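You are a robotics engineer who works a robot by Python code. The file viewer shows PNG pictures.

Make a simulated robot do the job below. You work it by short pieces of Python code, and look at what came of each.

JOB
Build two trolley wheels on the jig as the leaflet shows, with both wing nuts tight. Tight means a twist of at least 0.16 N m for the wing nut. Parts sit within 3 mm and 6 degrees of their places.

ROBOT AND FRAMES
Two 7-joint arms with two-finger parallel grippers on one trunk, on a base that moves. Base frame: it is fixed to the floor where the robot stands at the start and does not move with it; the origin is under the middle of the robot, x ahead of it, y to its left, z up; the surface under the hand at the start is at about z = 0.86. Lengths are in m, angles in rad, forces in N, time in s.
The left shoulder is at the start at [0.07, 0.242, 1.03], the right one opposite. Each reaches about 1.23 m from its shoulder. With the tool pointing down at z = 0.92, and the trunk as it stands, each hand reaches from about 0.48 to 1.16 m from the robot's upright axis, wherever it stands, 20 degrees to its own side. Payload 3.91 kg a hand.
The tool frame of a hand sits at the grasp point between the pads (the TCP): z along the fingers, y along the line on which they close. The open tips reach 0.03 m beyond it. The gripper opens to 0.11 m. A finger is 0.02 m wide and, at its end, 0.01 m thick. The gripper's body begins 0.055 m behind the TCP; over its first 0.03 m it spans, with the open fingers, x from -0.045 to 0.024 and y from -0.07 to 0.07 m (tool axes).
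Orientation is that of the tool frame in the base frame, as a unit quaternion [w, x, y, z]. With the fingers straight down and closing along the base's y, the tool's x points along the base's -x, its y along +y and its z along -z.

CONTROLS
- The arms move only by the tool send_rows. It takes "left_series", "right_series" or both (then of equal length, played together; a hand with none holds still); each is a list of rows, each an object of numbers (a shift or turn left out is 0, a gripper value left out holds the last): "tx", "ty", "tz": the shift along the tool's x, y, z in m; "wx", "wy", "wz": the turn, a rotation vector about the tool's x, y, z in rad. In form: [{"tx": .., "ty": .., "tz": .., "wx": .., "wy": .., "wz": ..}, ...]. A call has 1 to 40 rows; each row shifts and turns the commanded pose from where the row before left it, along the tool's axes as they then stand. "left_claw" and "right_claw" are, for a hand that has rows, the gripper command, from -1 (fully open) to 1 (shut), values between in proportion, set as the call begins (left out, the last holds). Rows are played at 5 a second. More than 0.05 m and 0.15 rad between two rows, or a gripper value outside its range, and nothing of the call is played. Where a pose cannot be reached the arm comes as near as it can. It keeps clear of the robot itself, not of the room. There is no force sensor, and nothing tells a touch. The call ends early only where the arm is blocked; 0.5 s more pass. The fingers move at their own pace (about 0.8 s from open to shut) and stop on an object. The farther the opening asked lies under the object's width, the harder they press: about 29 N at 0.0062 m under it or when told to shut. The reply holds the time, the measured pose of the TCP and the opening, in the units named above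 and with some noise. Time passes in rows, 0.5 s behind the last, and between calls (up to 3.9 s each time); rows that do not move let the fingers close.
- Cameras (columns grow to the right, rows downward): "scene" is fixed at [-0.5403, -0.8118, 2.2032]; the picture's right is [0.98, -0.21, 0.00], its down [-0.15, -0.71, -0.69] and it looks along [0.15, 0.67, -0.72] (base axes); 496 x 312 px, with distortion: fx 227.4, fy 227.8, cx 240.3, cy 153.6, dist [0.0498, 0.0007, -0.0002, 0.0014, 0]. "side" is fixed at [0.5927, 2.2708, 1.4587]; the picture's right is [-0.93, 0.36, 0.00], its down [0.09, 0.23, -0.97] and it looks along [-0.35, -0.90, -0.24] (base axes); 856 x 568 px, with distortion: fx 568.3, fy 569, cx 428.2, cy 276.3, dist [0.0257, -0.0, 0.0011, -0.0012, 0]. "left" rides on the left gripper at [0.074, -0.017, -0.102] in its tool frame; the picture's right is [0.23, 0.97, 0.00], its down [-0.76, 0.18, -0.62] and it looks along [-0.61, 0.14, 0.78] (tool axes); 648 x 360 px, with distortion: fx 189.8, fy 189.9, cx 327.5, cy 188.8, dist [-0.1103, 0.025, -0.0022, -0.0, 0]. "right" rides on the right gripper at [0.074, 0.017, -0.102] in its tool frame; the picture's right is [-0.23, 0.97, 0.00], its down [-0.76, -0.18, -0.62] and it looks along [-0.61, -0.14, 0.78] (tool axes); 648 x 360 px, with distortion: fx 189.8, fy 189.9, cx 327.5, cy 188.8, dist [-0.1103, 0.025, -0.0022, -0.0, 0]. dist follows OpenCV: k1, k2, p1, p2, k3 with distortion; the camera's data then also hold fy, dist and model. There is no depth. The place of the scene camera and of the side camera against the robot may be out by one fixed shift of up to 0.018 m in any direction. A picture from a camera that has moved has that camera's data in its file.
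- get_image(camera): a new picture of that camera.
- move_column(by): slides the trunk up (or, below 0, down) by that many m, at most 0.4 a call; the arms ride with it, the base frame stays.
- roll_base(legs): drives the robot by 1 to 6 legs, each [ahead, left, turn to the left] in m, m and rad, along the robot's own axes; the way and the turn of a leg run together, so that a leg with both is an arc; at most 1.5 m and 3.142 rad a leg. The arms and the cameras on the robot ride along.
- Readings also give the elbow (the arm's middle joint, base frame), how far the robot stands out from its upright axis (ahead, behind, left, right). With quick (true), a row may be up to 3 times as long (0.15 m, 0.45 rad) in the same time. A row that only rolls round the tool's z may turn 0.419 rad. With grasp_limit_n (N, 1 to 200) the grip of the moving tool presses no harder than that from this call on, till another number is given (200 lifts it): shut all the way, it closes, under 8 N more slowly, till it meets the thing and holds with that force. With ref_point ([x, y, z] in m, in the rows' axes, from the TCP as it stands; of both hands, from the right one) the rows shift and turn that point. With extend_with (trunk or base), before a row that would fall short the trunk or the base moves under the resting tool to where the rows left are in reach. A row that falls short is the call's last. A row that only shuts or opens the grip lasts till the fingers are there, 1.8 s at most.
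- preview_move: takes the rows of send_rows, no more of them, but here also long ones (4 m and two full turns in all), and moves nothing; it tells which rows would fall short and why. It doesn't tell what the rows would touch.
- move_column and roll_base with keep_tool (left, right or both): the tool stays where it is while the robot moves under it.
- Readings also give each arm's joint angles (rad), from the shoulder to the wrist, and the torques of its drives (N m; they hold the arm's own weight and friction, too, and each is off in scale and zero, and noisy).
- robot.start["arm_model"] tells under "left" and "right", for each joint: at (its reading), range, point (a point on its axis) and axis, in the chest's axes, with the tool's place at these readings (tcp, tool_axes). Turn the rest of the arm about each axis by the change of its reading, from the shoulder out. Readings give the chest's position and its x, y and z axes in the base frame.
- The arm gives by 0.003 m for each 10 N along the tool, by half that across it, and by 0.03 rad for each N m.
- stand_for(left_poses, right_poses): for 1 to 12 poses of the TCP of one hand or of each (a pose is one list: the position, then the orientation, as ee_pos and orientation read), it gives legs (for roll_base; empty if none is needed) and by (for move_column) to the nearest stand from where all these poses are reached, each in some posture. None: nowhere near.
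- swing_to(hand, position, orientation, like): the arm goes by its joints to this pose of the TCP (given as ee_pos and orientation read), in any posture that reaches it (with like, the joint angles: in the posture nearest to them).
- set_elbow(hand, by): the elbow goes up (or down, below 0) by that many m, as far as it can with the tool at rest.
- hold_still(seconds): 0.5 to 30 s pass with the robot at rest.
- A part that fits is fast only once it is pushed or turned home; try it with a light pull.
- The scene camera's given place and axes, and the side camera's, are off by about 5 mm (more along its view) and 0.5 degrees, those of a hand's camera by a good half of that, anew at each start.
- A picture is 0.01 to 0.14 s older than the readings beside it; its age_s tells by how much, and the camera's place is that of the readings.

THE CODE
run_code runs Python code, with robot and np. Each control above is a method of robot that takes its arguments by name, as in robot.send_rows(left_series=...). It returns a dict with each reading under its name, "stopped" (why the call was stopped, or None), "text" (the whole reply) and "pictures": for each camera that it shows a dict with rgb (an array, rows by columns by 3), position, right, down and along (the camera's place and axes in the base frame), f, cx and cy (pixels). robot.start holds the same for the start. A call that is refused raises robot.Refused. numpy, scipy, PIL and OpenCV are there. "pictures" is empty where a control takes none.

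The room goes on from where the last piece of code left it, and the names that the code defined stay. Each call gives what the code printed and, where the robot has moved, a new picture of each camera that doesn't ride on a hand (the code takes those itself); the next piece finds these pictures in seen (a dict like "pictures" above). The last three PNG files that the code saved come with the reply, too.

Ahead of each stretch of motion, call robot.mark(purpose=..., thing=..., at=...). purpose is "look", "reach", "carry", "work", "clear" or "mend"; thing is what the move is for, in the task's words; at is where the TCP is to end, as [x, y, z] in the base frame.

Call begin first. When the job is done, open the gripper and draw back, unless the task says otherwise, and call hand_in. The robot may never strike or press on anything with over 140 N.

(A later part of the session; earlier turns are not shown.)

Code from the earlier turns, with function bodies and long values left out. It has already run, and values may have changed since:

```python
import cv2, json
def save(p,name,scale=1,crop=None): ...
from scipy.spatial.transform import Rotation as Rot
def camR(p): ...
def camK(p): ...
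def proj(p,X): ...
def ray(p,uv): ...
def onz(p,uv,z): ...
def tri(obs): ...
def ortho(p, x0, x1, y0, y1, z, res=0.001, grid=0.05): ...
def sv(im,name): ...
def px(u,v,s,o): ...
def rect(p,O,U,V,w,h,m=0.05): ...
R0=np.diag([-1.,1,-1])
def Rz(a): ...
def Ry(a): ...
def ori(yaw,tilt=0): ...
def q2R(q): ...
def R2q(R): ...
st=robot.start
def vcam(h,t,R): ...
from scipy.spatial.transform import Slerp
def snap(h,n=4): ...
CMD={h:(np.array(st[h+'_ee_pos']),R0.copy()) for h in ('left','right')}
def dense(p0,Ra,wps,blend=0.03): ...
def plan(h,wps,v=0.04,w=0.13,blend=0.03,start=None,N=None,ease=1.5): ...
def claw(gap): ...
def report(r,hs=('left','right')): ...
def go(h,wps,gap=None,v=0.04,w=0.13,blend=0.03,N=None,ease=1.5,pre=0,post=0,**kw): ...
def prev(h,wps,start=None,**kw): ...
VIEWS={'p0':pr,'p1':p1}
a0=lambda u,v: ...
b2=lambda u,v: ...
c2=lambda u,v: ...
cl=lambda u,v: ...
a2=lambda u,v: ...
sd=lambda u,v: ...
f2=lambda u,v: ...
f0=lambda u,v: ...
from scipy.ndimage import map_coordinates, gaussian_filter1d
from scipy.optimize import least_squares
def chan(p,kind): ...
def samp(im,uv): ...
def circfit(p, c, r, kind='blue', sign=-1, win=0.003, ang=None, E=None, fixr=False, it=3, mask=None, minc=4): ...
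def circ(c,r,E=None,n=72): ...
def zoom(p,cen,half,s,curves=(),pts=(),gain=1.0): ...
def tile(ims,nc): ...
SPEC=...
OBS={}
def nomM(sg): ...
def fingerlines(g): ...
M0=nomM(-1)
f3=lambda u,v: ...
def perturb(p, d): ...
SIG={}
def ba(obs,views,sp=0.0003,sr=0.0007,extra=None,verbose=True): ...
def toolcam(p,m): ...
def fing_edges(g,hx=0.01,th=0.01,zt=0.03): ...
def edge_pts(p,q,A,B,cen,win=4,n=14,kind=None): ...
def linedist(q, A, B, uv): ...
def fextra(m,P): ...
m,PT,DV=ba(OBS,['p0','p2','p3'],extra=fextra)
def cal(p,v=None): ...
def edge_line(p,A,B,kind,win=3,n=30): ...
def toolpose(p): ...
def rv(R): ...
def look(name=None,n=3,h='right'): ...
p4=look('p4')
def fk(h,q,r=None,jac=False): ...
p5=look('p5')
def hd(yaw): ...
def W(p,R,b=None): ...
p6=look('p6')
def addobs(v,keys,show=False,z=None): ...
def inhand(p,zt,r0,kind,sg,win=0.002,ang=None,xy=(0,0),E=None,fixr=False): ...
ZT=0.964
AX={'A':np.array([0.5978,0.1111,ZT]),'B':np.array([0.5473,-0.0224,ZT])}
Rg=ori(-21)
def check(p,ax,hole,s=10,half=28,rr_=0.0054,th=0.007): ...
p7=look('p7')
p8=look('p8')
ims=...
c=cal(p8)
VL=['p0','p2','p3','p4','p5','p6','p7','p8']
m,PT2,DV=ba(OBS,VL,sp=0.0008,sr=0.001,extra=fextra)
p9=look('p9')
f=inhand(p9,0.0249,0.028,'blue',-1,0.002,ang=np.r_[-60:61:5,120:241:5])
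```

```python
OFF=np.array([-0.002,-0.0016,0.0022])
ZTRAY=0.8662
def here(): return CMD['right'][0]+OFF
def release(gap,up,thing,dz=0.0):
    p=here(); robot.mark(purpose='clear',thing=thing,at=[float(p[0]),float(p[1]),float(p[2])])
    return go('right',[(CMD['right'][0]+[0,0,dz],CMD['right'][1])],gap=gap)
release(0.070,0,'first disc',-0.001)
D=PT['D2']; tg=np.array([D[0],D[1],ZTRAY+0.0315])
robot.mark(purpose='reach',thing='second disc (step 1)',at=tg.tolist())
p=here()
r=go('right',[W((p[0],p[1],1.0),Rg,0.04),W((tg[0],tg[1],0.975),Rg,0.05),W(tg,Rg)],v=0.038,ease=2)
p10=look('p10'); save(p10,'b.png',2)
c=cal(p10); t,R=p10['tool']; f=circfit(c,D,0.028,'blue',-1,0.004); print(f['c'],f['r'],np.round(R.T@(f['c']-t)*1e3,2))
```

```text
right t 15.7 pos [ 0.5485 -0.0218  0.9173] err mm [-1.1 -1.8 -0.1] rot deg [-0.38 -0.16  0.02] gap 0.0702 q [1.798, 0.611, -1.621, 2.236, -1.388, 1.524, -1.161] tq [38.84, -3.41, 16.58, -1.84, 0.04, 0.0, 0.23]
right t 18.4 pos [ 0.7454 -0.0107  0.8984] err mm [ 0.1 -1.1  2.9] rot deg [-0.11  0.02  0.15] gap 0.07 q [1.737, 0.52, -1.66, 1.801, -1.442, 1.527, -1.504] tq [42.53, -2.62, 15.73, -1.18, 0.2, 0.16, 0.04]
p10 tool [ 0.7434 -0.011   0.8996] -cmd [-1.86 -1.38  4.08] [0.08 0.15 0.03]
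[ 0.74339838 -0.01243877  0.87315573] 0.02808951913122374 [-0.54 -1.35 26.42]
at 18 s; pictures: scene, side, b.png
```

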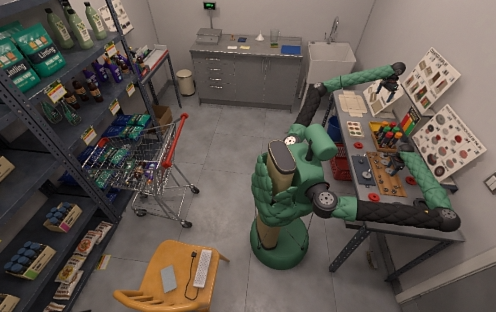

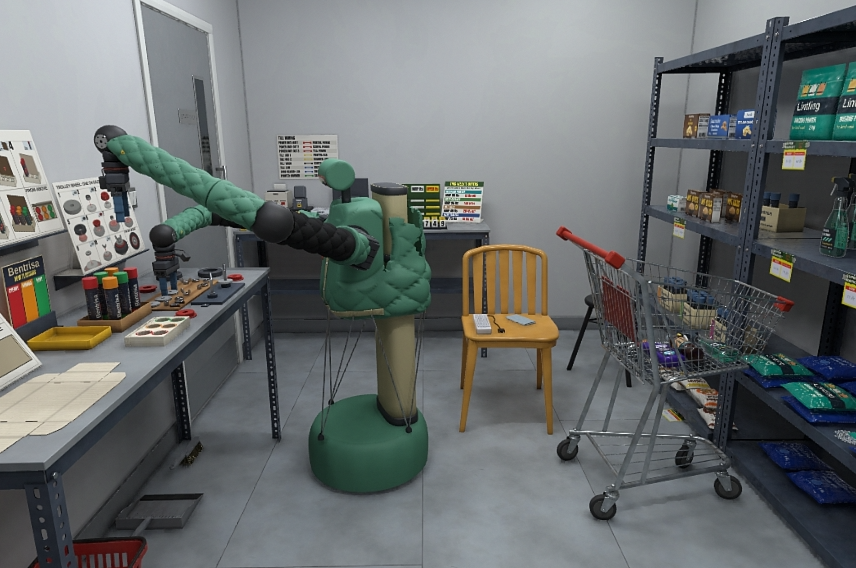

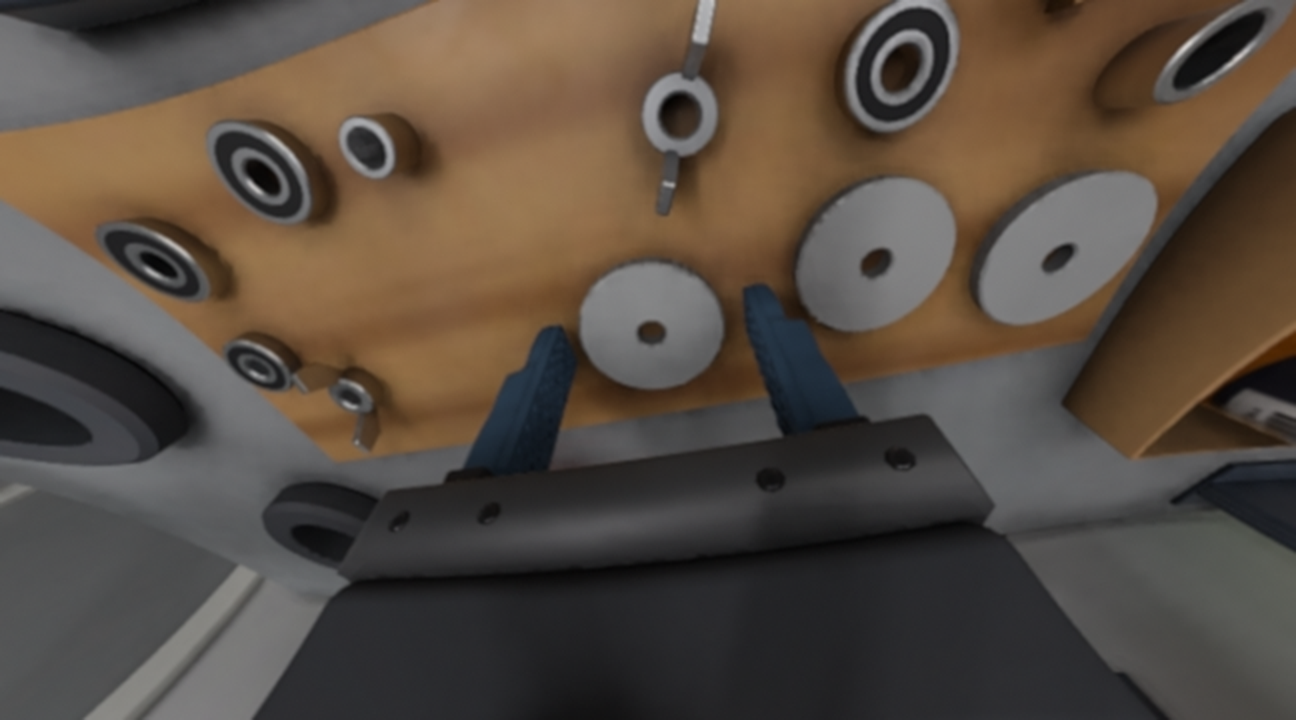

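```python
ims=addobs('p10',['B1','B2','B3','B4','S1','D2','D3','D4'])+addobs('p9',['B4','W1','W2'])
CV={v:cal(VIEWS[v],v) for v in VIEWS}
JC={'NR':[('p8',517,179),('p6',499,88),('p2',498,138),('p9',468,212)],'NL':[('p8',1077,44),('p2',923,30)],'FL':[('p8',997,270),('p6',985,189),('p2',900,215),('p9',1083,318)],'FR':[('p6',566,273),('p2',556,284),('p3',510,4)]}
for k,o in JC.items():
    X,e=tri([(CV[v],f3(u,w)) for v,u,w in o]); JC[k]=X; print(k,np.round(X,4),e)
X,e=tri([(CV['p2'],c2(1193,52)[1]),(CV['p0'],a0(1375,372)[1]),(CV['p8'],f3(1083,275)),(CV['p6'],f3(1076,196))]); PT['trayNL']=X; print(X,e)
PT['trayFL']=PT['trayNL']+PT['trayFR']-PT['trayNR']
# gripper body mask (fixed in the picture)
BODY=np.zeros((360,648),np.uint8)
cv2.fillPoly(BODY,[np.array([(120,360),(166,286),(188,241),(465,203),(500,255),(585,360)],np.int32)],1)
def occl(p,held=None):
    M=BODY.copy(); q=toolcam(p,m); g=p.get('gap') or 0.11
    for s in(-1,1):
        P=np.array([[x,s*(g/2+y),z] for x in(-0.012,0.012) for y,z in((-0.002,0.032),(0.012,0.032),(-0.002,-0.05),(0.022,0.002),(0.028,-0.05))])
        cv2.fillConvexPoly(M,cv2.convexHull(proj(q,P).astype(np.int32)),1)
    if g<0.1 and p.get('held'):
        P=np.vstack([circ([0,0,z],p['held']+0.003) for z in(0.015,0.036)]); cv2.fillConvexPoly(M,cv2.convexHull(proj(q,P).astype(np.int32)),1)
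    return cv2.dilate(M,np.ones((7,7),np.uint8))
for v in('p5','p6','p7','p8','p9'): VIEWS[v]['held']=0.028
VIEWS['p0']['gap']=VIEWS['p2']['gap']=0.11; VIEWS['p3']['gap']=0.072
zj=np.mean([JC[k][2] for k in JC])
LN={}
for a,b,n in(('NR','NL','jN'),('NL','FL','jL'),('FL','FR','jF'),('FR','NR','jR')):
    LN[n]=np.array([[*JC[a][:2],zj],[*JC[b][:2],zj]])
    LN['t'+n[1]]=np.array([[*PT['tray'+a][:2],ZTRAY],[*PT['tray'+b][:2],ZTRAY]])
def line_obs(c,name,M,win=2.5):
    A,B=LN[name]; cen=np.mean([LN[name[0]+s].mean(0) for s in 'NLFR'],0)
    t=np.linspace(0.04,0.96,60)[:,None]; X=A+t*(B-A)
    if name in('jL','jR'): X=X[np.abs(t[:,0]-0.5)>0.16]
    d=(B-A)/np.linalg.norm(B-A); o=np.array([-d[1],d[0],0]); o*=np.sign(o@(A-cen))
    if (c['position']-A)@o>0.01: return np.zeros((0,2))   # its side face would show
    uv=proj(c,X); u2=proj(c,X+d*0.001)-uv; nrm=np.stack([-u2[:,1],u2[:,0]],1); nrm/=np.linalg.norm(nrm,axis=1,keepdims=True)+1e-12
    nrm*=np.sign(np.sum(nrm*(proj(c,X+o*0.001)-uv),1))[:,None]
    ok=(uv[:,0]>5)&(uv[:,0]<642)&(uv[:,1]>4)&(uv[:,1]<355); uv=uv[ok]; nrm=nrm[ok]
    if len(uv)<5: return np.zeros((0,2))
    ok=M[uv[:,1].round().astype(int),uv[:,0].round().astype(int)]==0; uv=uv[ok]; nrm=nrm[ok]
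    if len(uv)<5: return np.zeros((0,2))
    a=c['rgb'].astype(np.float32); im=a[...,0] if name[0]=='j' else a[...,2]
    s=np.linspace(-win,win,61); S=uv[:,None]+s[None,:,None]*nrm[:,None]; I=samp(im,S)
    g=gaussian_filter1d(I,3,axis=1,order=1,mode='nearest'); j=g.argmax(1)
    out=uv+nrm*3.5; inn=uv-nrm*3.5
    rb=lambda u:samp(a[...,0]-a[...,2],u)
    ok=(j>3)&(j<57)&(I[:,-1]-I[:,0]>12)&(np.abs(rb(out))<14)&((rb(inn)<-6) if name[0]=='j' else (rb(inn)>30))
    return (uv+s[j][:,None]*nrm)[ok]
LOBS={}; ims=[]
VL=['p0','p2','p3','p4','p5','p6','p7','p8','p9','p10']
for v in VL:
    M=occl(VIEWS[v])
    for n in LN:
        uv=line_obs(CV[v],n,M)
        if len(uv)>=6: LOBS[(v,n)]=uv; e=linedist(CV[v],*LN[n],uv); print(v,n,len(uv),np.round(np.median(e),2),np.round(np.std(e),2),end=' | ')
    print()
for v in('p2','p7','p9','p3'):
    ims.append(zoom(CV[v],(324,130),(324,130),1,pts=[u for (vv,n),u in LOBS.items() if vv==v]))
sv(tile(ims,2),'a.png')
```

```text
p10 B1 [-0.63 -1.73  0.  ] 20.46 0.18 66
p10 B2 [-0.77 -1.67  0.  ] 20.39 0.1 72
p10 B3 [ 0.07 -1.56  0.  ] 20.32 0.11 66
p10 B4 [0.29 0.1  0.  ] 22.61 0.15 72
p10 S1 [-0.76 -1.26  0.  ] 15.65 0.1 72
p10 D2 [ 0.1  -1.19  0.  ] 56.18 0.09 72
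p10 D3 [-0.04 -0.22  0.  ] 56.24 0.14 72
p10 D4 [0.32 0.19 0.  ] 56.45 0.16 72
p9 B4 [0.12 0.2  0.  ] 20.14 0.1 72
p9 W1 [0.01 0.33 0.  ] 27.68 0.56 72
p9 W2 [-1.8  -1.59  0.  ] 24.35 0.53 65
NR [ 0.4752 -0.0606  0.8686] [array([-0.12, -0.12]), array([-0.66, -0.54]), array([-0.16,  0.16]), array([1.34, 0.45])]
NL [0.5705 0.1902 0.8685] [array([-0.07,  0.09]), array([ 0.03, -0.06])]
FL [0.6708 0.1519 0.8695] [array([0.17, 0.15]), array([ 0.38, -0.35]), array([ 0.39, -0.61]), array([-1.69,  0.94])]
FR [ 0.5767 -0.0975  0.8684] [array([ 1.93, -0.44]), array([ 0.73, -0.22]), array([-5.4 , -1.04])]
[0.7082956  0.20470285 0.86772581] [array([-0.52,  0.16]), array([-0.11,  0.17]), array([0.48, 0.  ]), array([ 0.38, -0.42])]
p0 tN 40 -0.59 0.39 | p0 jL 19 -0.23 0.06 | p0 tL 23 -0.47 0.3 | p0 tF 60 -1.58 0.63 | 
p2 jN 43 -0.91 0.25 | p2 jL 40 -0.12 0.12 | p2 tL 24 -0.8 0.32 | p2 jF 22 -0.55 0.25 | p2 tF 42 0.48 0.87 | p2 jR 40 -1.46 0.14 | p2 tR 22 -0.08 0.57 | 
p3 tN 56 -0.48 0.33 | p3 tL 18 -0.64 0.12 | p3 tF 27 -0.49 1.02 | p3 tR 60 -0.39 0.51 | 
p4 tN 44 0.12 0.18 | p4 tF 18 -0.29 0.29 | p4 tR 60 0.13 0.33 | 
p5 tN 38 -0.2 0.19 | p5 tF 18 -0.31 0.38 | p5 tR 60 0.0 0.34 | 
p6 jN 19 -0.7 0.06 | p6 jL 21 -0.21 0.09 | p6 tL 27 -0.75 0.28 | p6 jF 12 -0.9 0.21 | p6 tF 13 0.07 0.14 | p6 jR 20 -1.88 0.06 | p6 tR 11 -0.31 0.33 | 
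p7 jL 29 -0.19 0.08 | p7 tL 23 -0.67 0.39 | p7 jF 14 -0.68 0.2 | p7 jR 16 -1.85 0.04 | 
p8 jL 31 -0.21 0.25 | p8 tL 22 -0.71 0.27 | p8 jF 18 -0.8 0.23 | p8 jR 21 -1.55 0.09 | 
p9 jL 25 -0.69 0.02 | p9 tL 17 -0.71 0.57 | p9 jF 14 -0.78 0.11 | p9 jR 16 -1.87 0.03 | 
p10 tN 18 -0.4 0.16 | p10 tF 32 -0.85 0.65 | p10 tR 40 -0.33 0.26 |
at 18 s; pictures: a.png
```

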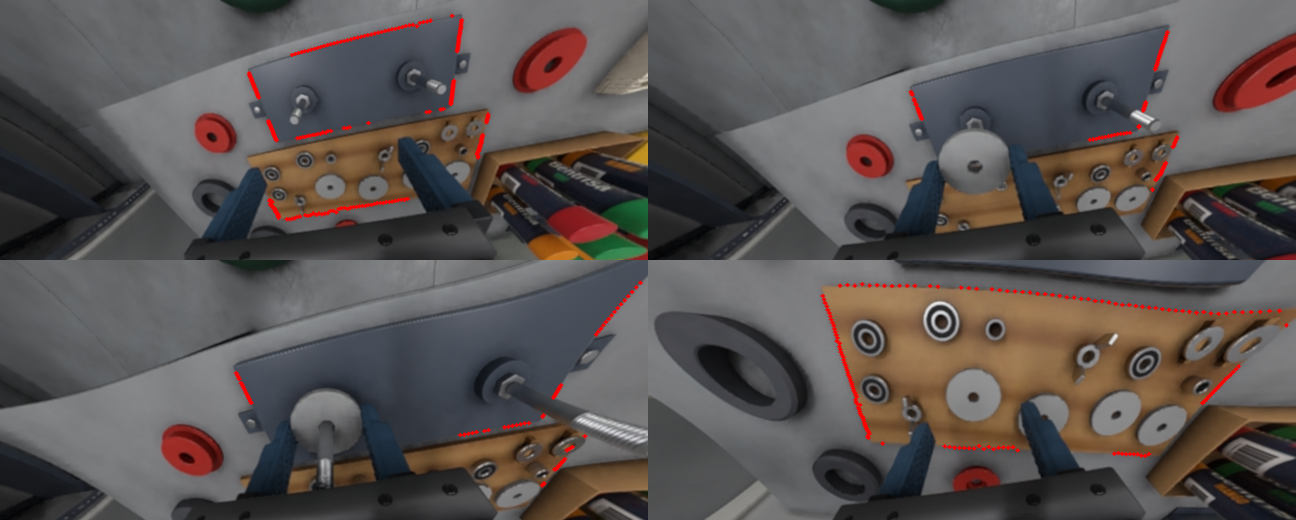

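```python
ZTAB=0.859
def lineAB(name,c,LNx=None,ztab=None):
    L=(LNx or LN); A,B=L[name]; cen=np.mean([L[name[0]+s].mean(0) for s in 'NLFR'],0)
    d=(B-A)/np.linalg.norm(B-A); o=np.array([-d[1],d[0],0]); o*=np.sign(o@(A-cen))
    if (c['position']-A)@o>0:
        A=A.copy();B=B.copy(); A[2]=B[2]=ztab or ZTAB
    return A,B,d,o
def line_obs(c,name,M,win=2.5):
    A,B,d,o=lineAB(name,c)
    t=np.linspace(0.04,0.96,60)[:,None]; X=A+t*(B-A)
    if name in('jL','jR'): X=X[np.abs(t[:,0]-0.5)>0.16]
    uv=proj(c,X); u2=proj(c,X+d*0.001)-uv; nrm=np.stack([-u2[:,1],u2[:,0]],1); nrm/=np.linalg.norm(nrm,axis=1,keepdims=True)+1e-12
    nrm*=np.sign(np.sum(nrm*(proj(c,X+o*0.001)-uv),1))[:,None]
    ok=(uv[:,0]>25)&(uv[:,0]<622)&(uv[:,1]>4)&(uv[:,1]<355); uv=uv[ok]; nrm=nrm[ok]
    if len(uv)<5: return np.zeros((0,2))
    ok=M[uv[:,1].round().astype(int),uv[:,0].round().astype(int)]==0; uv=uv[ok]; nrm=nrm[ok]
    if len(uv)<5: return np.zeros((0,2))
    a=c['rgb'].astype(np.float32); im=a[...,0] if name[0]=='j' else a[...,2]
    s=np.linspace(-win,win,61); S=uv[:,None]+s[None,:,None]*nrm[:,None]; I=samp(im,S)
    g=gaussian_filter1d(I,3,axis=1,order=1,mode='nearest'); j=g.argmax(1)
    out=uv+nrm*3.5; inn=uv-nrm*5
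    rb=lambda u:samp(a[...,0]-a[...,2],u)
    ok=(j>3)&(j<57)&(I[:,-1]-I[:,0]>12)&(np.abs(rb(out))<14)&((rb(inn)<-6) if name[0]=='j' else (rb(inn)>20))
    return (uv+s[j][:,None]*nrm)[ok]
def camray(p,uv):
    return ray(p,uv)@camR(p)
def ba2(views,sp=0.0007,sr=0.001,verbose=True):
    global m,DV,ZTAB,ZTRAY
    names=sorted({k for v,k in OBS if v in views and sum((w,k) in OBS for w in views)>=2}); types=sorted({k[0] for k in names}); lns=sorted(LN); nv=len(views)
    nrm={n:(lambda d:np.array([-d[1],d[0],0])/np.linalg.norm(d))(LN[n][1]-LN[n][0]) for n in lns}
    x0=np.r_[m,np.concatenate([DV.get(v,np.zeros(6)) for v in views]),np.concatenate([PT[k][:2] for k in names]),[np.mean([PT[k][2] for k in names if k[0]==t]) for t in types],np.zeros(2*len(lns)),LN['jN'][0,2],LN['tN'][0,2],ZTAB]
    CR={k:camray(VIEWS[k[0]],u) for k,u in LOBS.items() if k[0] in views}
    def unpack(x):
        i=6+6*nv; xy=x[i:i+2*len(names)].reshape(-1,2); i+=2*len(names); z=dict(zip(types,x[i:i+len(types)])); i+=len(types)
        P={k:np.r_[xy[j],z[k[0]]] for j,k in enumerate(names)}; d=x[i:i+2*len(lns)].reshape(-1,2); L={}
        for j,n in enumerate(lns):
            L[n]=LN[n]+d[j][:,None]*nrm[n]; L[n][:,2]=x[-3] if n[0]=='j' else x[-2]
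        return x[:6],x[6:6+6*nv].reshape(nv,6),P,L,x[-1],d
    def res(x,show=False):
        mm,dv,P,L,zt,d=unpack(x); out=[mm[:3]/0.002,mm[3:]/0.004,(dv[:,:3]/sp).ravel(),(dv[:,3:]/sr).ravel(),fextra(mm,P),d.ravel()/0.01,[(zt-0.859)/0.003]]
        for j,v in enumerate(views):
            q=perturb(VIEWS[v],mm+dv[j]); ks=[k for k in names if (v,k) in OBS]; info={}
            if ks:
                e=proj(q,np.array([P[k] for k in ks]))-np.array([OBS[(v,k)] for k in ks])
                out.append((e/np.array([SIG.get(k,0.15 if k[0]=='B' else 0.25) for k in ks])[:,None]).ravel()); info={k:np.round(e[i],1).tolist() for i,k in enumerate(ks)}
            Rq=camR(q)
            for n in lns:
                if (v,n) in CR:
                    A,B,_,_=lineAB(n,VIEWS[v],L,zt); nn=np.cross(A-q['position'],B-q['position']); nn/=np.linalg.norm(nn)
                    e=CR[(v,n)]@(Rq.T@nn)*190; h=len(e)//2
                    e=np.array([np.mean(np.sort(e[:h])[h//4:h-h//4]),np.mean(np.sort(e[h:])[h//4:len(e)-h-h//4])]); out.append(e/(0.25 if n[0]=='j' else 0.4)); info[n]=np.round(e,1).tolist()
            if show: print(v,np.round(dv[j]*1e3,1),info)
        return np.concatenate(out)
    o=least_squares(res,x0,x_scale=0.001,loss='soft_l1',f_scale=1.5,max_nfev=15)
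    if verbose: res(o.x,True)
    m,dv,P,L,ZTAB,d=unpack(o.x); DV.update(dict(zip(views,dv))); PT.update(P); LN.update(L); ZTRAY=L['tN'][0,2]
    print('cost',round(o.cost,1),'mount',np.round(m*1e3,2),'tool',np.round(M0@m[:3]*1e3,2),'jig',L['jN'][0,2],'tray',ZTRAY,'table',ZTAB)
    print({k:np.round(P[k],4).tolist() for k in P})
OBS.pop(('p9','W2'),None); OBS.pop(('p10','B4'),None)
import time
for it in range(2):
    t0=time.time(); LOBS={}
    for v in VL:
        M=occl(VIEWS[v]); c=cal(VIEWS[v],v)
        for n in LN:
            uv=line_obs(c,n,M)
            if len(uv)>=8: LOBS[(v,n)]=uv
    ba2(VL,verbose=it==1); print(time.time()-t0)
```

```text
cost 63.1 mount [ 1.07 -2.63  1.89  0.43 -0.73 -7.5 ] tool [0.62 1.24 3.12] jig 0.8692850538042725 tray 0.8659105533771778 table 0.8597650066320509
{'B1': [0.6146, -0.1477, 0.876], 'B2': [0.6571, -0.17, 0.876], 'B3': [0.6256, -0.0813, 0.876], 'B4': [0.7098, 0.0906, 0.876], 'D1': [0.6969, -0.0773, 0.8734], 'D2': [0.7431, -0.0118, 0.8734], 'D3': [0.7625, 0.0699, 0.8734], 'D4': [0.7977, 0.1305, 0.8734], 'S1': [0.6434, -0.041, 0.8823], 'S2': [0.7481, 0.1499, 0.8823], 'W1': [0.7063, 0.1381, 0.8767], 'W2': [0.72, 0.1749, 0.8767], 'tipA': [0.5988, 0.1122, 0.9624], 'tipB': [0.5476, -0.0226, 0.9624]}
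59.582937240600586
p0 [-0.2 -1.1 -0.   0.6  0.2 -0.7] {'B1': [0.0, -0.1], 'B2': [0.0, -0.1], 'B3': [-0.0, 0.3], 'B4': [0.1, -0.2], 'D1': [-0.1, 0.1], 'D2': [-0.2, 0.0], 'D3': [-0.1, 0.1], 'D4': [-0.0, 0.3], 'S1': [-0.1, -0.2], 'S2': [-0.0, -0.3], 'W1': [0.0, -0.0], 'W2': [0.1, -0.2], 'jL': [-0.1, -0.1], 'tF': [-0.8, -0.7], 'tL': [0.1, 0.0], 'tN': [-0.6, -0.2], 'tR': [-0.3, -0.0]}
p2 [ 0.6  0.2 -0.6 -2.   0.2 -0.4] {'B1': [-0.0, 0.0], 'B2': [0.0, 0.0], 'B3': [0.2, 0.4], 'D1': [-0.1, 0.0], 'D2': [-0.2, 0.0], 'S1': [-0.0, 0.1], 'S2': [-0.5, 0.1], 'W1': [-0.0, -0.2], 'W2': [-0.2, -0.1], 'tipA': [-0.0, -0.1], 'tipB': [0.0, -0.1], 'jF': [-0.0, -0.0], 'jL': [0.0, 0.1], 'jN': [-0.1, -0.1], 'jR': [0.1, -0.0], 'tF': [0.9, 0.1], 'tL': [0.2, -0.0], 'tN': [-0.0, -0.1], 'tR': [0.3, -0.2]}
p3 [-0.6  0.1  0.8 -0.2  0.4 -0.7] {'B1': [-0.0, 0.0], 'B2': [0.0, -0.1], 'B3': [0.0, 0.6], 'B4': [0.2, -0.3], 'D1': [-0.1, 0.0], 'D3': [-0.2, 0.2], 'D4': [0.0, 0.2], 'S1': [-0.1, -0.3], 'S2': [0.4, 0.1], 'W1': [-0.1, -0.1], 'W2': [-0.1, 0.1], 'tF': [0.1, -0.6], 'tL': [-0.1, -0.1], 'tN': [-0.1, -0.1], 'tR': [0.1, 0.0]}
p4 [-0.1  0.   0.1 -0.  -0.7  0.4] {'B2': [-0.0, -0.0], 'B4': [-0.1, 0.3], 'D1': [0.1, -0.1], 'D3': [0.1, -0.2], 'D4': [0.2, -0.2], 'tF': [-0.0, 0.1], 'tN': [0.5, 0.2], 'tR': [0.1, 0.1]}
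p5 [-0.5 -0.  -0.6  0.  -0.8  1.1] {'B2': [-0.1, -0.1], 'B4': [-0.0, 0.1], 'D3': [0.3, -0.1], 'D4': [-0.0, -0.1], 'tF': [-0.2, 0.2], 'tN': [0.1, 0.0], 'tR': [0.0, -0.1]}
p6 [-0.1 -0.  -0.9  0.7  0.3 -0.1] {'B4': [-0.0, -0.2], 'D3': [-0.1, 0.1], 'D4': [-0.0, 0.0], 'S2': [-0.0, 0.3], 'W1': [0.1, -0.0], 'W2': [0.2, 0.1], 'tipA': [0.0, 0.0], 'tipB': [-0.0, 0.0], 'jF': [-0.1, -0.1], 'jL': [-0.0, 0.0], 'jN': [0.0, 0.1], 'jR': [-0.1, -0.1], 'tF': [0.1, 0.4], 'tL': [-0.0, 0.0], 'tN': [0.2, 0.0], 'tR': [0.2, -0.1]}
p7 [ 0.7 -0.4  0.5  0.2  0.7 -0. ] {'B4': [-0.0, -0.1], 'W1': [0.1, -0.1], 'tipA': [-0.0, 0.0], 'jF': [0.1, 0.0], 'jL': [0.0, 0.0], 'jN': [-0.1, -0.0], 'jR': [0.0, -0.1], 'tL': [0.0, 0.3], 'tN': [0.0, -0.0]}
p8 [ 0.2  1.2 -0.6  0.  -0.2  0.1] {'B4': [-0.1, -0.1], 'S1': [0.2, 0.2], 'W1': [0.0, 0.3], 'tipA': [0.0, 0.0], 'jF': [-0.0, 0.0], 'jL': [0.1, 0.1], 'jN': [0.1, 0.1], 'jR': [0.1, -0.0], 'tL': [-0.1, -0.0], 'tN': [0.2, 0.1]}
p9 [-0.1  0.   0.4 -0.2 -0.1 -0.4] {'B4': [0.1, -0.1], 'W1': [0.0, 0.1], 'jF': [0.0, 0.1], 'jL': [-0.1, -0.1], 'jN': [-0.0, 0.0], 'jR': [0.0, 0.0], 'tL': [-0.1, -0.2], 'tN': [-0.1, -0.1]}
p10 [ 0.3 -0.3  0.5  0.2 -0.2  0.1] {'B1': [0.0, -0.0], 'B2': [0.2, 0.2], 'B3': [-0.3, -0.3], 'D2': [0.1, -0.1], 'D3': [-0.1, 0.2], 'D4': [-0.1, 0.1], 'S1': [0.1, 0.0], 'tF': [-0.2, 0.5], 'tN': [-0.3, -0.4], 'tR': [-0.2, -0.5]}
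cost 60.4 mount [ 1.14 -2.66  1.86  0.1  -1.28 -8.56] tool [0.64 1.32 3.11] jig 0.8685266614946453 tray 0.8644234995365878 table 0.859705326076273
{'B1': [0.6147, -0.1483, 0.8756], 'B2': [0.6573, -0.1706, 0.8756], 'B3': [0.6257, -0.0816, 0.8756], 'B4': [0.7099, 0.0905, 0.8756], 'D1': [0.6971, -0.0776, 0.873], 'D2': [0.7433, -0.0119, 0.873], 'D3': [0.7626, 0.0698, 0.873], 'D4': [0.7978, 0.1304, 0.873], 'S1': [0.6435, -0.0412, 0.8819], 'S2': [0.7481, 0.1497, 0.8819], 'W1': [0.7065, 0.1382, 0.8762], 'W2': [0.7201, 0.175, 0.8762], 'tipA': [0.5988, 0.1122, 0.9621], 'tipB': [0.5476, -0.0228, 0.9621]}
26.44621992111206
at 18 s; pictures: none, as the robot has not moved
```

```python
ZTRAY=0.8655; ZT=0.9621
AX={'A':PT['tipA'].copy(),'B':PT['tipB'].copy()}
SPEC['t']=(0.004,'gray',-1,0.0018)
PRESENT={'B1','B2','B3','B4','D3','D4','S1','S2','W1','tipA','tipB'}
def loc(p,held=None,keys=None,verbose=True):
    if held: p['held']=held
    M=occl(p); dv=np.zeros(6); keys=PRESENT if keys is None else keys
    for it in range(2):
        c=perturb(p,m+dv); P=[];U_=[];S=[];KK=[];Ls=[]
        for k in keys:
            r0,kind,sg,win=SPEC[k[0]]; uv=proj(c,circ(PT[k],r0+0.002,n=12))
            if uv[:,0].min()<30 or uv[:,0].max()>617 or uv[:,1].min()<3 or uv[:,1].max()>356: continue
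            if M[uv[:,1].round().astype(int),uv[:,0].round().astype(int)].any(): continue
            f=circfit(c,PT[k],r0,kind,sg,win)
            if f is None or f['mad']>0.00045 or f['n']<55 or abs(f['r']-r0)>0.0008 or np.linalg.norm(f['c']-PT[k])>0.005: continue
            P.append(PT[k]);U_.append(f['uv']);S.append({'t':0.15,'B':0.2}.get(k[0],0.35));KK.append(k)
        for n in LN:
            uv=line_obs(c,n,M,3 if it==0 else 2)
            if len(uv)>=8: Ls.append((n,camray(p,uv),lineAB(n,c)[:2]))
        def res(dv):
            q=perturb(p,m+dv); out=[dv[:3]/0.0007,dv[3:]/0.001]; Rq=camR(q)
            if P: out.append(((proj(q,np.array(P))-U_)/np.array(S)[:,None]).ravel())
            for n,cr,(A,B) in Ls:
                nn=np.cross(A-q['position'],B-q['position']); nn/=np.linalg.norm(nn); e=cr@(Rq.T@nn)*190; h=len(e)//2
                out.append(np.array([np.mean(np.sort(e[:h])[h//4:h-h//4]),np.mean(np.sort(e[h:])[h//4:len(e)-h-h//4])])/(0.2 if n[0]=='j' else 0.45))
            return np.concatenate(out)
        o=least_squares(res,dv,x_scale=0.001,loss='cauchy',f_scale=2.0); dv=o.x
    p['dv']=dv; p['cam']=perturb(p,m+dv); p['tool']=toolpose(perturb(p,dv)); p['used']=dict(zip(KK,U_))
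    if verbose: print(' loc',KK,[l[0] for l in Ls],'dv',np.round(dv*1e3,1),'rms',round(float(np.sqrt(np.mean(o.fun[6:]**2))),2) if len(o.fun)>6 else None,'tool',np.round(p['tool'][0],4),'-cmd',np.round((p['tool'][0]-p['cmd'][0])*1e3,2))
    return p
loc(p10); t,R=p10['tool']; d=PT['D2']-t; print(np.round(R.T@d*1e3,2))
r=go('right',[(CMD['right'][0]+[d[0],d[1],d[2]+0.0245],Rg)],gap=0.0,post=2)
p11=loc(look('p11'),0.028); t,R=p11['tool']; zt=t[2]-PT['D2'][2]
f=inhand(p11,zt,0.028,'blue',-1,0.002,ang=np.r_[-60:61:5,120:241:5]); print('disc',np.round(f['c']*1e3,2),f['r'],f['mad'])
```

```text
loc ['D4', 'B4', 'B3', 'B1', 'S1', 'B2'] ['tN', 'tF', 'tR'] dv [ 0.  -0.5  0.6 -0.1  0.6 -0.2] rms 0.78 tool [ 0.7435 -0.0109  0.8989] -cmd [-1.83 -1.3   3.36]
[-0.27 -0.98 25.82]
right t 19.4 pos [ 0.7445 -0.0116  0.8982] err mm [-0.6 -1.   4. ] rot deg [-0.11  0.02  0.27] gap 0.0546 q [1.735, 0.522, -1.658, 1.801, -1.442, 1.529, -1.506] tq [40.57, -2.54, 14.38, -3.13, -0.69, -0.36, 0.01]
p11 tool [ 0.7425 -0.0114  0.8995] -cmd [-2.64 -0.82  5.33] [ 0.04 -0.04  0.07]
 loc ['D4', 'B4', 'B3', 'B1', 'S1', 'B2'] ['tN', 'tF', 'tR'] dv [ 0.3  0.4  0.1  0.6  1.  -0.8] rms 2.76 tool [ 0.7431 -0.0113  0.8997] -cmd [-2.09 -0.64  5.47]
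disc [-0.87 -0.55 26.61] 0.028266467429243592 0.0001166361741136105
at 19 s; pictures: scene, side
```

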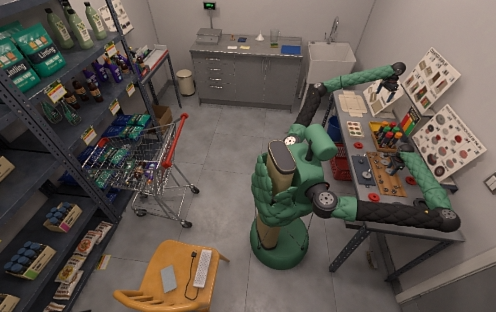

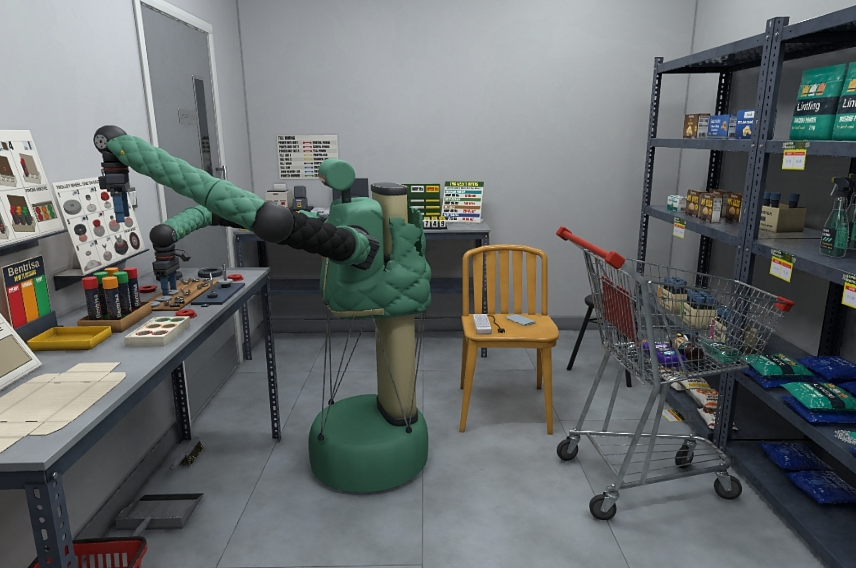

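```python
def loc(p,held=None,keys=None,verbose=True,detail=False):
    if held: p['held']=held
    M=occl(p); dv=np.zeros(6); keys=PRESENT if keys is None else keys
    for it in range(3):
        c=perturb(p,m+dv); P=[];U_=[];S=[];KK=[];Ls=[]
        for k in sorted(keys):
            r0,kind,sg,win=SPEC[k[0]]; uv=proj(c,circ(PT[k],r0+0.002,n=12))
            if uv[:,0].min()<30 or uv[:,0].max()>617 or uv[:,1].min()<3 or uv[:,1].max()>356: continue
            if M[uv[:,1].round().astype(int),uv[:,0].round().astype(int)].any(): continue
            f=circfit(c,PT[k],r0,kind,sg,win)
            if f is None or f['mad']>0.00045 or f['n']<55 or abs(f['r']-r0)>0.0008 or np.linalg.norm(f['c']-PT[k])>0.005: continue
            sc=np.linalg.norm(proj(c,PT[k]+[0.0003,0,0])-proj(c,PT[k]))+np.linalg.norm(proj(c,PT[k]+[0,0.0003,0])-proj(c,PT[k]))
            P.append(PT[k]);U_.append(f['uv']);S.append(np.hypot({'t':0.13,'B':0.17}.get(k[0],0.3),sc*0.3));KK.append(k)
        for n in LN:
            uv=line_obs(c,n,M,3.5 if it==0 else 2)
            if len(uv)>=8: Ls.append((n,camray(p,uv),lineAB(n,c)[:2]))
        def res(dv):
            q=perturb(p,m+dv); out=[dv[:3]/0.0008,dv[3:]/0.001]; Rq=camR(q)
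            if P: out.append(((proj(q,np.array(P))-U_)/np.array(S)[:,None]).ravel())
            for n,cr,(A,B) in Ls:
                nn=np.cross(A-q['position'],B-q['position']); nn/=np.linalg.norm(nn); e=cr@(Rq.T@nn)*190; h=len(e)//2
                out.append(np.array([np.mean(np.sort(e[:h])[h//4:h-h//4]),np.mean(np.sort(e[h:])[h//4:len(e)-h-h//4])])/(0.2 if n[0]=='j' else 0.45))
            return np.concatenate(out)
        o=least_squares(res,dv,x_scale=0.001,loss='soft_l1',f_scale=2.0 if it<2 else 1.2); dv=o.x
    p['dv']=dv; p['cam']=perturb(p,m+dv); p['tool']=toolpose(perturb(p,dv)); p['used']=dict(zip(KK,U_))
    if detail: print(np.round(o.fun,1))
    if verbose: print(' loc',KK,[l[0] for l in Ls],'dv',np.round(dv*1e3,1),'rms',round(float(np.sqrt(np.mean(o.fun[6:]**2))),2) if len(o.fun)>6 else None,'tool',np.round(p['tool'][0],4),'-cmd',np.round((p['tool'][0]-p['cmd'][0])*1e3,2))
    return p
for p in(p10,p11,p5,p7,p8,p9): loc(p,detail=p is p11)
def depthfit(p,zt,rt,kind,sg,win=0.002,ang=None,xy=(0,0)):
    f=inhand(p,zt,rt,kind,sg,win,ang,xy); cc=toolcam(p,m)['position']
    X=cc+(f['c']-cc)*rt/f['r']; print(' in hand at given depth',np.round(f['c']*1e3,2),'r',round(f['r']*1e3,2),'mad',round(f['mad']*1e3,2),'n',f['n'],'| by size',np.round(X*1e3,2)); return f,X
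AD=np.r_[-60:61:5,120:241:5]
for p in(p5,p6,p7,p8,p9,p10,p11): depthfit(p,0.0255,0.028,'blue',-1,ang=AD)
sv(zoom(p11,(327,160),(80,55),8),'a.png')
```

```text
loc ['B1', 'B2', 'B3', 'B4', 'D4', 'S1'] ['tN', 'tF', 'tR'] dv [ 0.1 -0.4  0.6 -0.1  0.4 -0.1] rms 0.61 tool [ 0.7436 -0.0109  0.8989] -cmd [-1.74 -1.27  3.39]
[ 0.2  0.4  0.6  0.4  0.3 -0.9 -0.2  0.3  0.7  0.7 -1.2 -0.3  2.6 -1.6
 -2.9  0.3  0.   0.9 -0.4 -1.  -0.8 -1.2 -0.7 -1. ]
 loc ['B1', 'B2', 'B3', 'B4', 'D4', 'S1'] ['tN', 'tF', 'tR'] dv [ 0.2  0.3  0.5  0.4  0.3 -0.9] rms 1.2 tool [ 0.743  -0.0115  0.8993] -cmd [-2.13 -0.9   5.13]
 loc ['B1', 'B2', 'B3', 'B4', 'D3', 'D4', 'S1'] ['tN', 'tF', 'tR'] dv [-0.3  0.1 -0.5  0.  -0.6  0.2] rms 0.96 tool [ 0.6966 -0.0781  0.8989] -cmd [-1.89 -2.63  3.3 ]
 loc ['B4', 'S2', 'W1', 'tipA'] ['jN', 'tN', 'jL', 'tL', 'jF', 'jR'] dv [ 0.7 -0.4  0.5  0.   0.6 -0. ] rms 0.32 tool [ 0.5475 -0.0216  0.999 ] -cmd [-1.89 -1.41  2.06]
 loc ['B4', 'W1', 'tipA'] ['jN', 'tN', 'jL', 'tL', 'jF', 'jR'] dv [ 0.1  1.1 -0.6  0.1 -0.1  0.4] rms 0.34 tool [ 0.5476 -0.0223  0.9824] -cmd [-2.05 -2.23  1.47]
 loc ['S2'] ['jN', 'tN', 'jL', 'tL', 'jF', 'jR'] dv [-0.2  0.   0.5 -0.2 -0.1  0.2] rms 0.51 tool [ 0.5471 -0.0221  0.9211] -cmd [-2.5  -2.09  2.69]
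 in hand at given depth [-0.15 -0.4  25.5 ] r 27.93 mad 0.12 n 50 | by size [-0.32 -0.44 25.8 ]
 in hand at given depth [-0.11 -0.2  25.5 ] r 27.88 mad 0.2 n 48 | by size [-0.43 -0.28 26.04]
 in hand at given depth [-0.52 -0.2  25.5 ] r 28.24 mad 0.22 n 50 | by size [ 0.12 -0.04 24.43]
 in hand at given depth [-0.16 -0.2  25.5 ] r 27.92 mad 0.21 n 47 | by size [-0.37 -0.25 25.84]
 in hand at given depth [-0.29 -0.32 25.5 ] r 28.09 mad 0.12 n 43 | by size [-0.04 -0.26 25.08]
 in hand at given depth [-1.00e-02 -1.18e+00  2.55e+01] r 28.0 mad 0.08 n 50 | by size [-2.000e-02 -1.180e+00  2.552e+01]
 in hand at given depth [-0.2  -0.39 25.5 ] r 28.02 mad 0.1 n 50 | by size [-0.16 -0.38 25.43]
at 19 s; pictures: a.png
```

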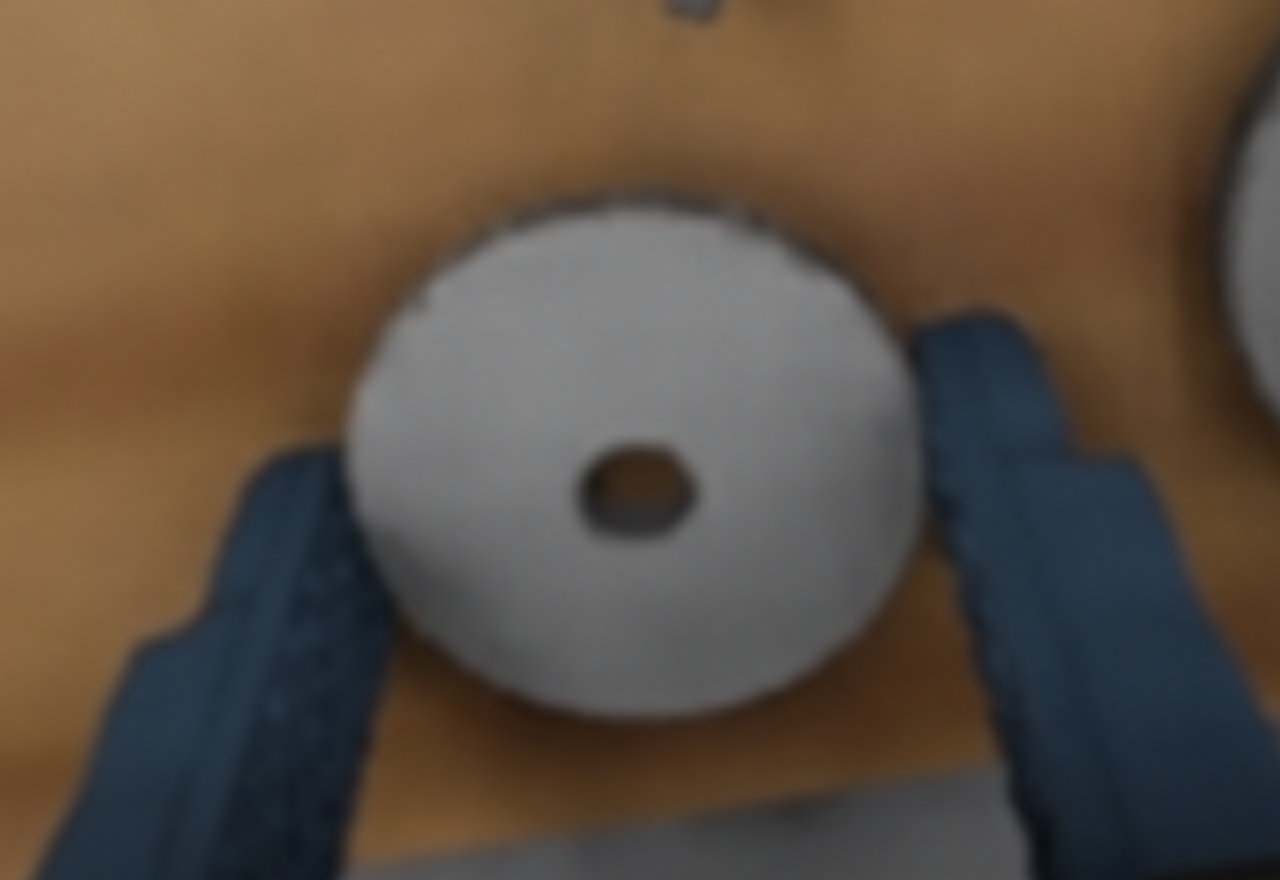

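```python
NV=[11]
def L(held=None,**k):
    NV[0]+=1; return loc(look('p%d'%NV[0]),held,**k)
def hover(ax,hole,Rg,thing,zseat,clear=0.003,lift=None,v=0.038,via=None):
    tg=AX[ax]+[0,0,clear]-Rg@hole; fin=np.array([AX[ax][0],AX[ax][1],zseat])-Rg@hole
    robot.mark(purpose='carry',thing=thing,at=np.round(fin,4).tolist())
    p=here(); R1=CMD['right'][1]; d=tg-p; d[2]=0; u=d/np.linalg.norm(d)
    Rm=Slerp([0,1],Rot.from_matrix([R1,Rg]))(0.15).as_matrix()
    wp=via if via is not None else [W((p[0],p[1],lift or tg[2]+0.004),Rm,0.06)]
    return go('right',wp+[W(tg-u*0.02+[0,0,0.012],Rg,0.015),W(tg,Rg)],v=v,ease=2.5)
def offs(p,ax,hole):
    t,R=p['tool']; e=t+R@hole-AX[ax]; print(' hole - axle mm',np.round(e*1e3,2)); return e
def enter(p,ax,hole,depth=0.012,gain=1.0):
    e=offs(p,ax,hole); c0,Rg=CMD['right']; c1=c0-gain*np.array([e[0],e[1],0])
    wp=[(c1+[0,0,-max(e[2]-0.002,0.0002)],Rg,0.001),(c1+[0,0,-e[2]-depth],Rg)]
    return go('right',wp,v=0.005,ease=1.5)
def seat(p,ax,hole,zseat,v=0.018,gain=0.5,over=0.0):
    e=offs(p,ax,hole); c0,Rg=CMD['right']; dz=zseat-(ZT+e[2])-over
    return go('right',[(c0+[-gain*e[0],-gain*e[1],dz],Rg)],v=v,ease=2)
hole=np.array([-0.0002,-0.00035,0.033]); ZS=0.8865
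hover('A',hole,Rg,'second disc onto the left axle',ZS)
p=L(0.028); offs(p,'A',hole); depthfit(p,0.0255,0.028,'blue',-1,ang=AD)
save(p,'b.png',2)
```

```text
right t 21.8 pos [0.6005 0.1147 0.9962] err mm [-0.3  0.5  0.3] rot deg [-0.23  0.04  0.15] gap 0.0546 q [1.864, 0.344, -1.557, 1.944, -1.283, 1.573, -1.175] tq [42.21, -0.31, 18.61, -4.94, 0.08, -0.11, 0.14]
p12 tool [0.6001 0.1136 0.9979] -cmd [-0.64 -0.66  2.04] [-0.06  0.1   0.14]
 loc ['B1'] ['jN', 'tN', 'jL', 'tL', 'jF', 'jR', 'tR'] dv [-0.1 -0.4  0.3  0.2  0.2  0.2] rms 0.43 tool [0.5999 0.1136 0.9974] -cmd [-0.81 -0.65  1.49]
 hole - axle mm [1.13 0.93 2.29]
 in hand at given depth [ 0.04 -0.18 25.5 ] r 27.76 mad 0.21 n 49 | by size [-0.6  -0.34 26.56]
at 22 s; pictures: scene, side, b.png
```

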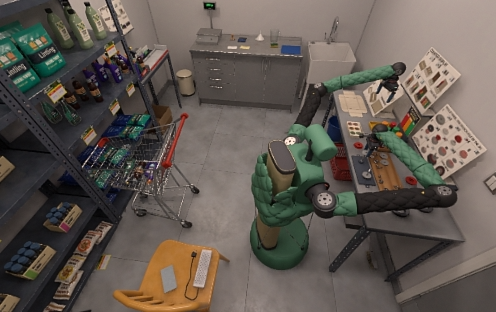

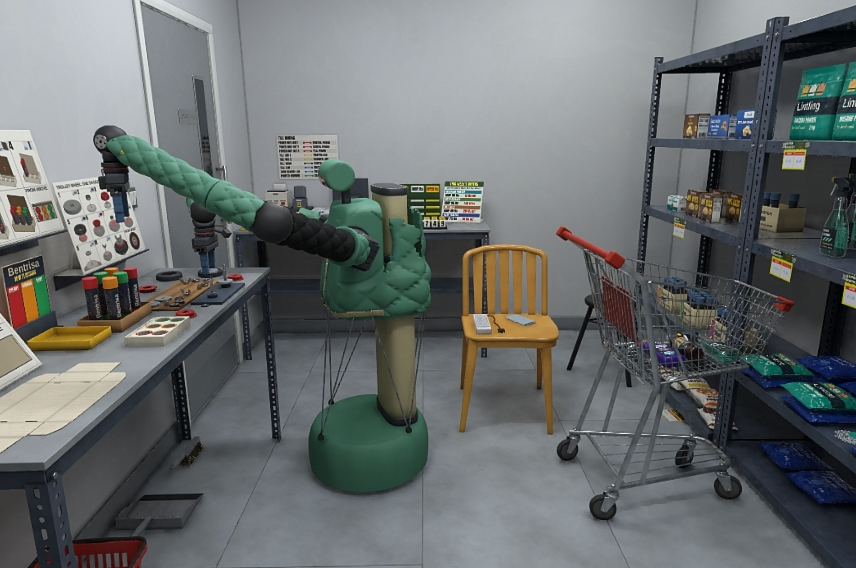

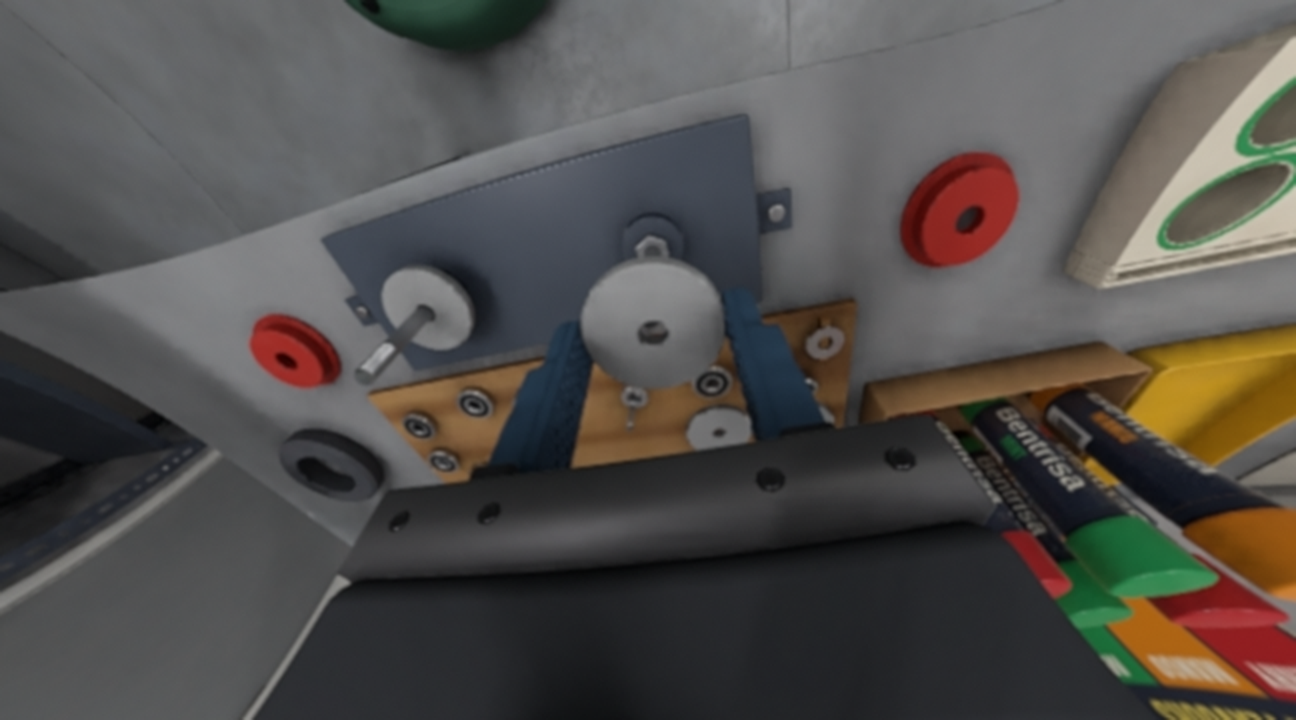

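```python
c=p['cam']; X=AX['A']
im0=zoom(c,proj(c,[X[0],X[1],0.885]),24,12,[proj(c,circ([X[0],X[1],z],rr_)) for z,rr_ in((0.8865,0.0098),(0.881,0.018))])
f=circfit(c,[AX['B'][0],AX['B'][1],0.894],0.028,'r',-1,0.003); print('disc on B',f['c'],f['r'],f['mad'])
enter(p,'A',hole)
p=L(0.028); offs(p,'A',hole); depthfit(p,0.0255,0.028,'blue',-1,ang=AD)
def view(p,cen=(327,160),half=(48,48),s=6,**k): return zoom(p,cen,half,s,**k)
sv(tile([im0,view(p,curves=[proj(p['cam'],circ(AX['A'],0.004))])],2),'a.png')
```

```text
disc on B [ 0.54787098 -0.02390055  0.894     ] 0.028428390807211004 0.0001706478169127331
 hole - axle mm [1.13 0.93 2.29]
right t 23.1 pos [0.5978 0.1122 0.9832] err mm [-1.8 -1.1  1.6] rot deg [ 0.09 -0.13  0.02] gap 0.0546 q [1.861, 0.347, -1.574, 1.962, -1.297, 1.552, -1.166] tq [41.67, -1.13, 16.97, -0.53, 1.09, 0.36, 0.11]
p13 tool [0.5975 0.1116 0.9835] -cmd [-2.13 -1.65  1.9 ] [ 0.11 -0.15  0.03]
 loc ['B1'] ['jN', 'tN', 'jL', 'tL', 'jF', 'jR', 'tR'] dv [ 0.4  0.3 -0.6 -0.   0.5 -0.5] rms 0.62 tool [0.5977 0.1121 0.9841] -cmd [-1.95 -1.17  2.53]
 hole - axle mm [ -0.99  -0.44 -10.96]
 in hand at given depth [-0.18 -0.28 25.5 ] r 27.95 mad 0.13 n 47 | by size [-0.31 -0.32 25.72]
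at 23 s; pictures: scene, side, a.png
```

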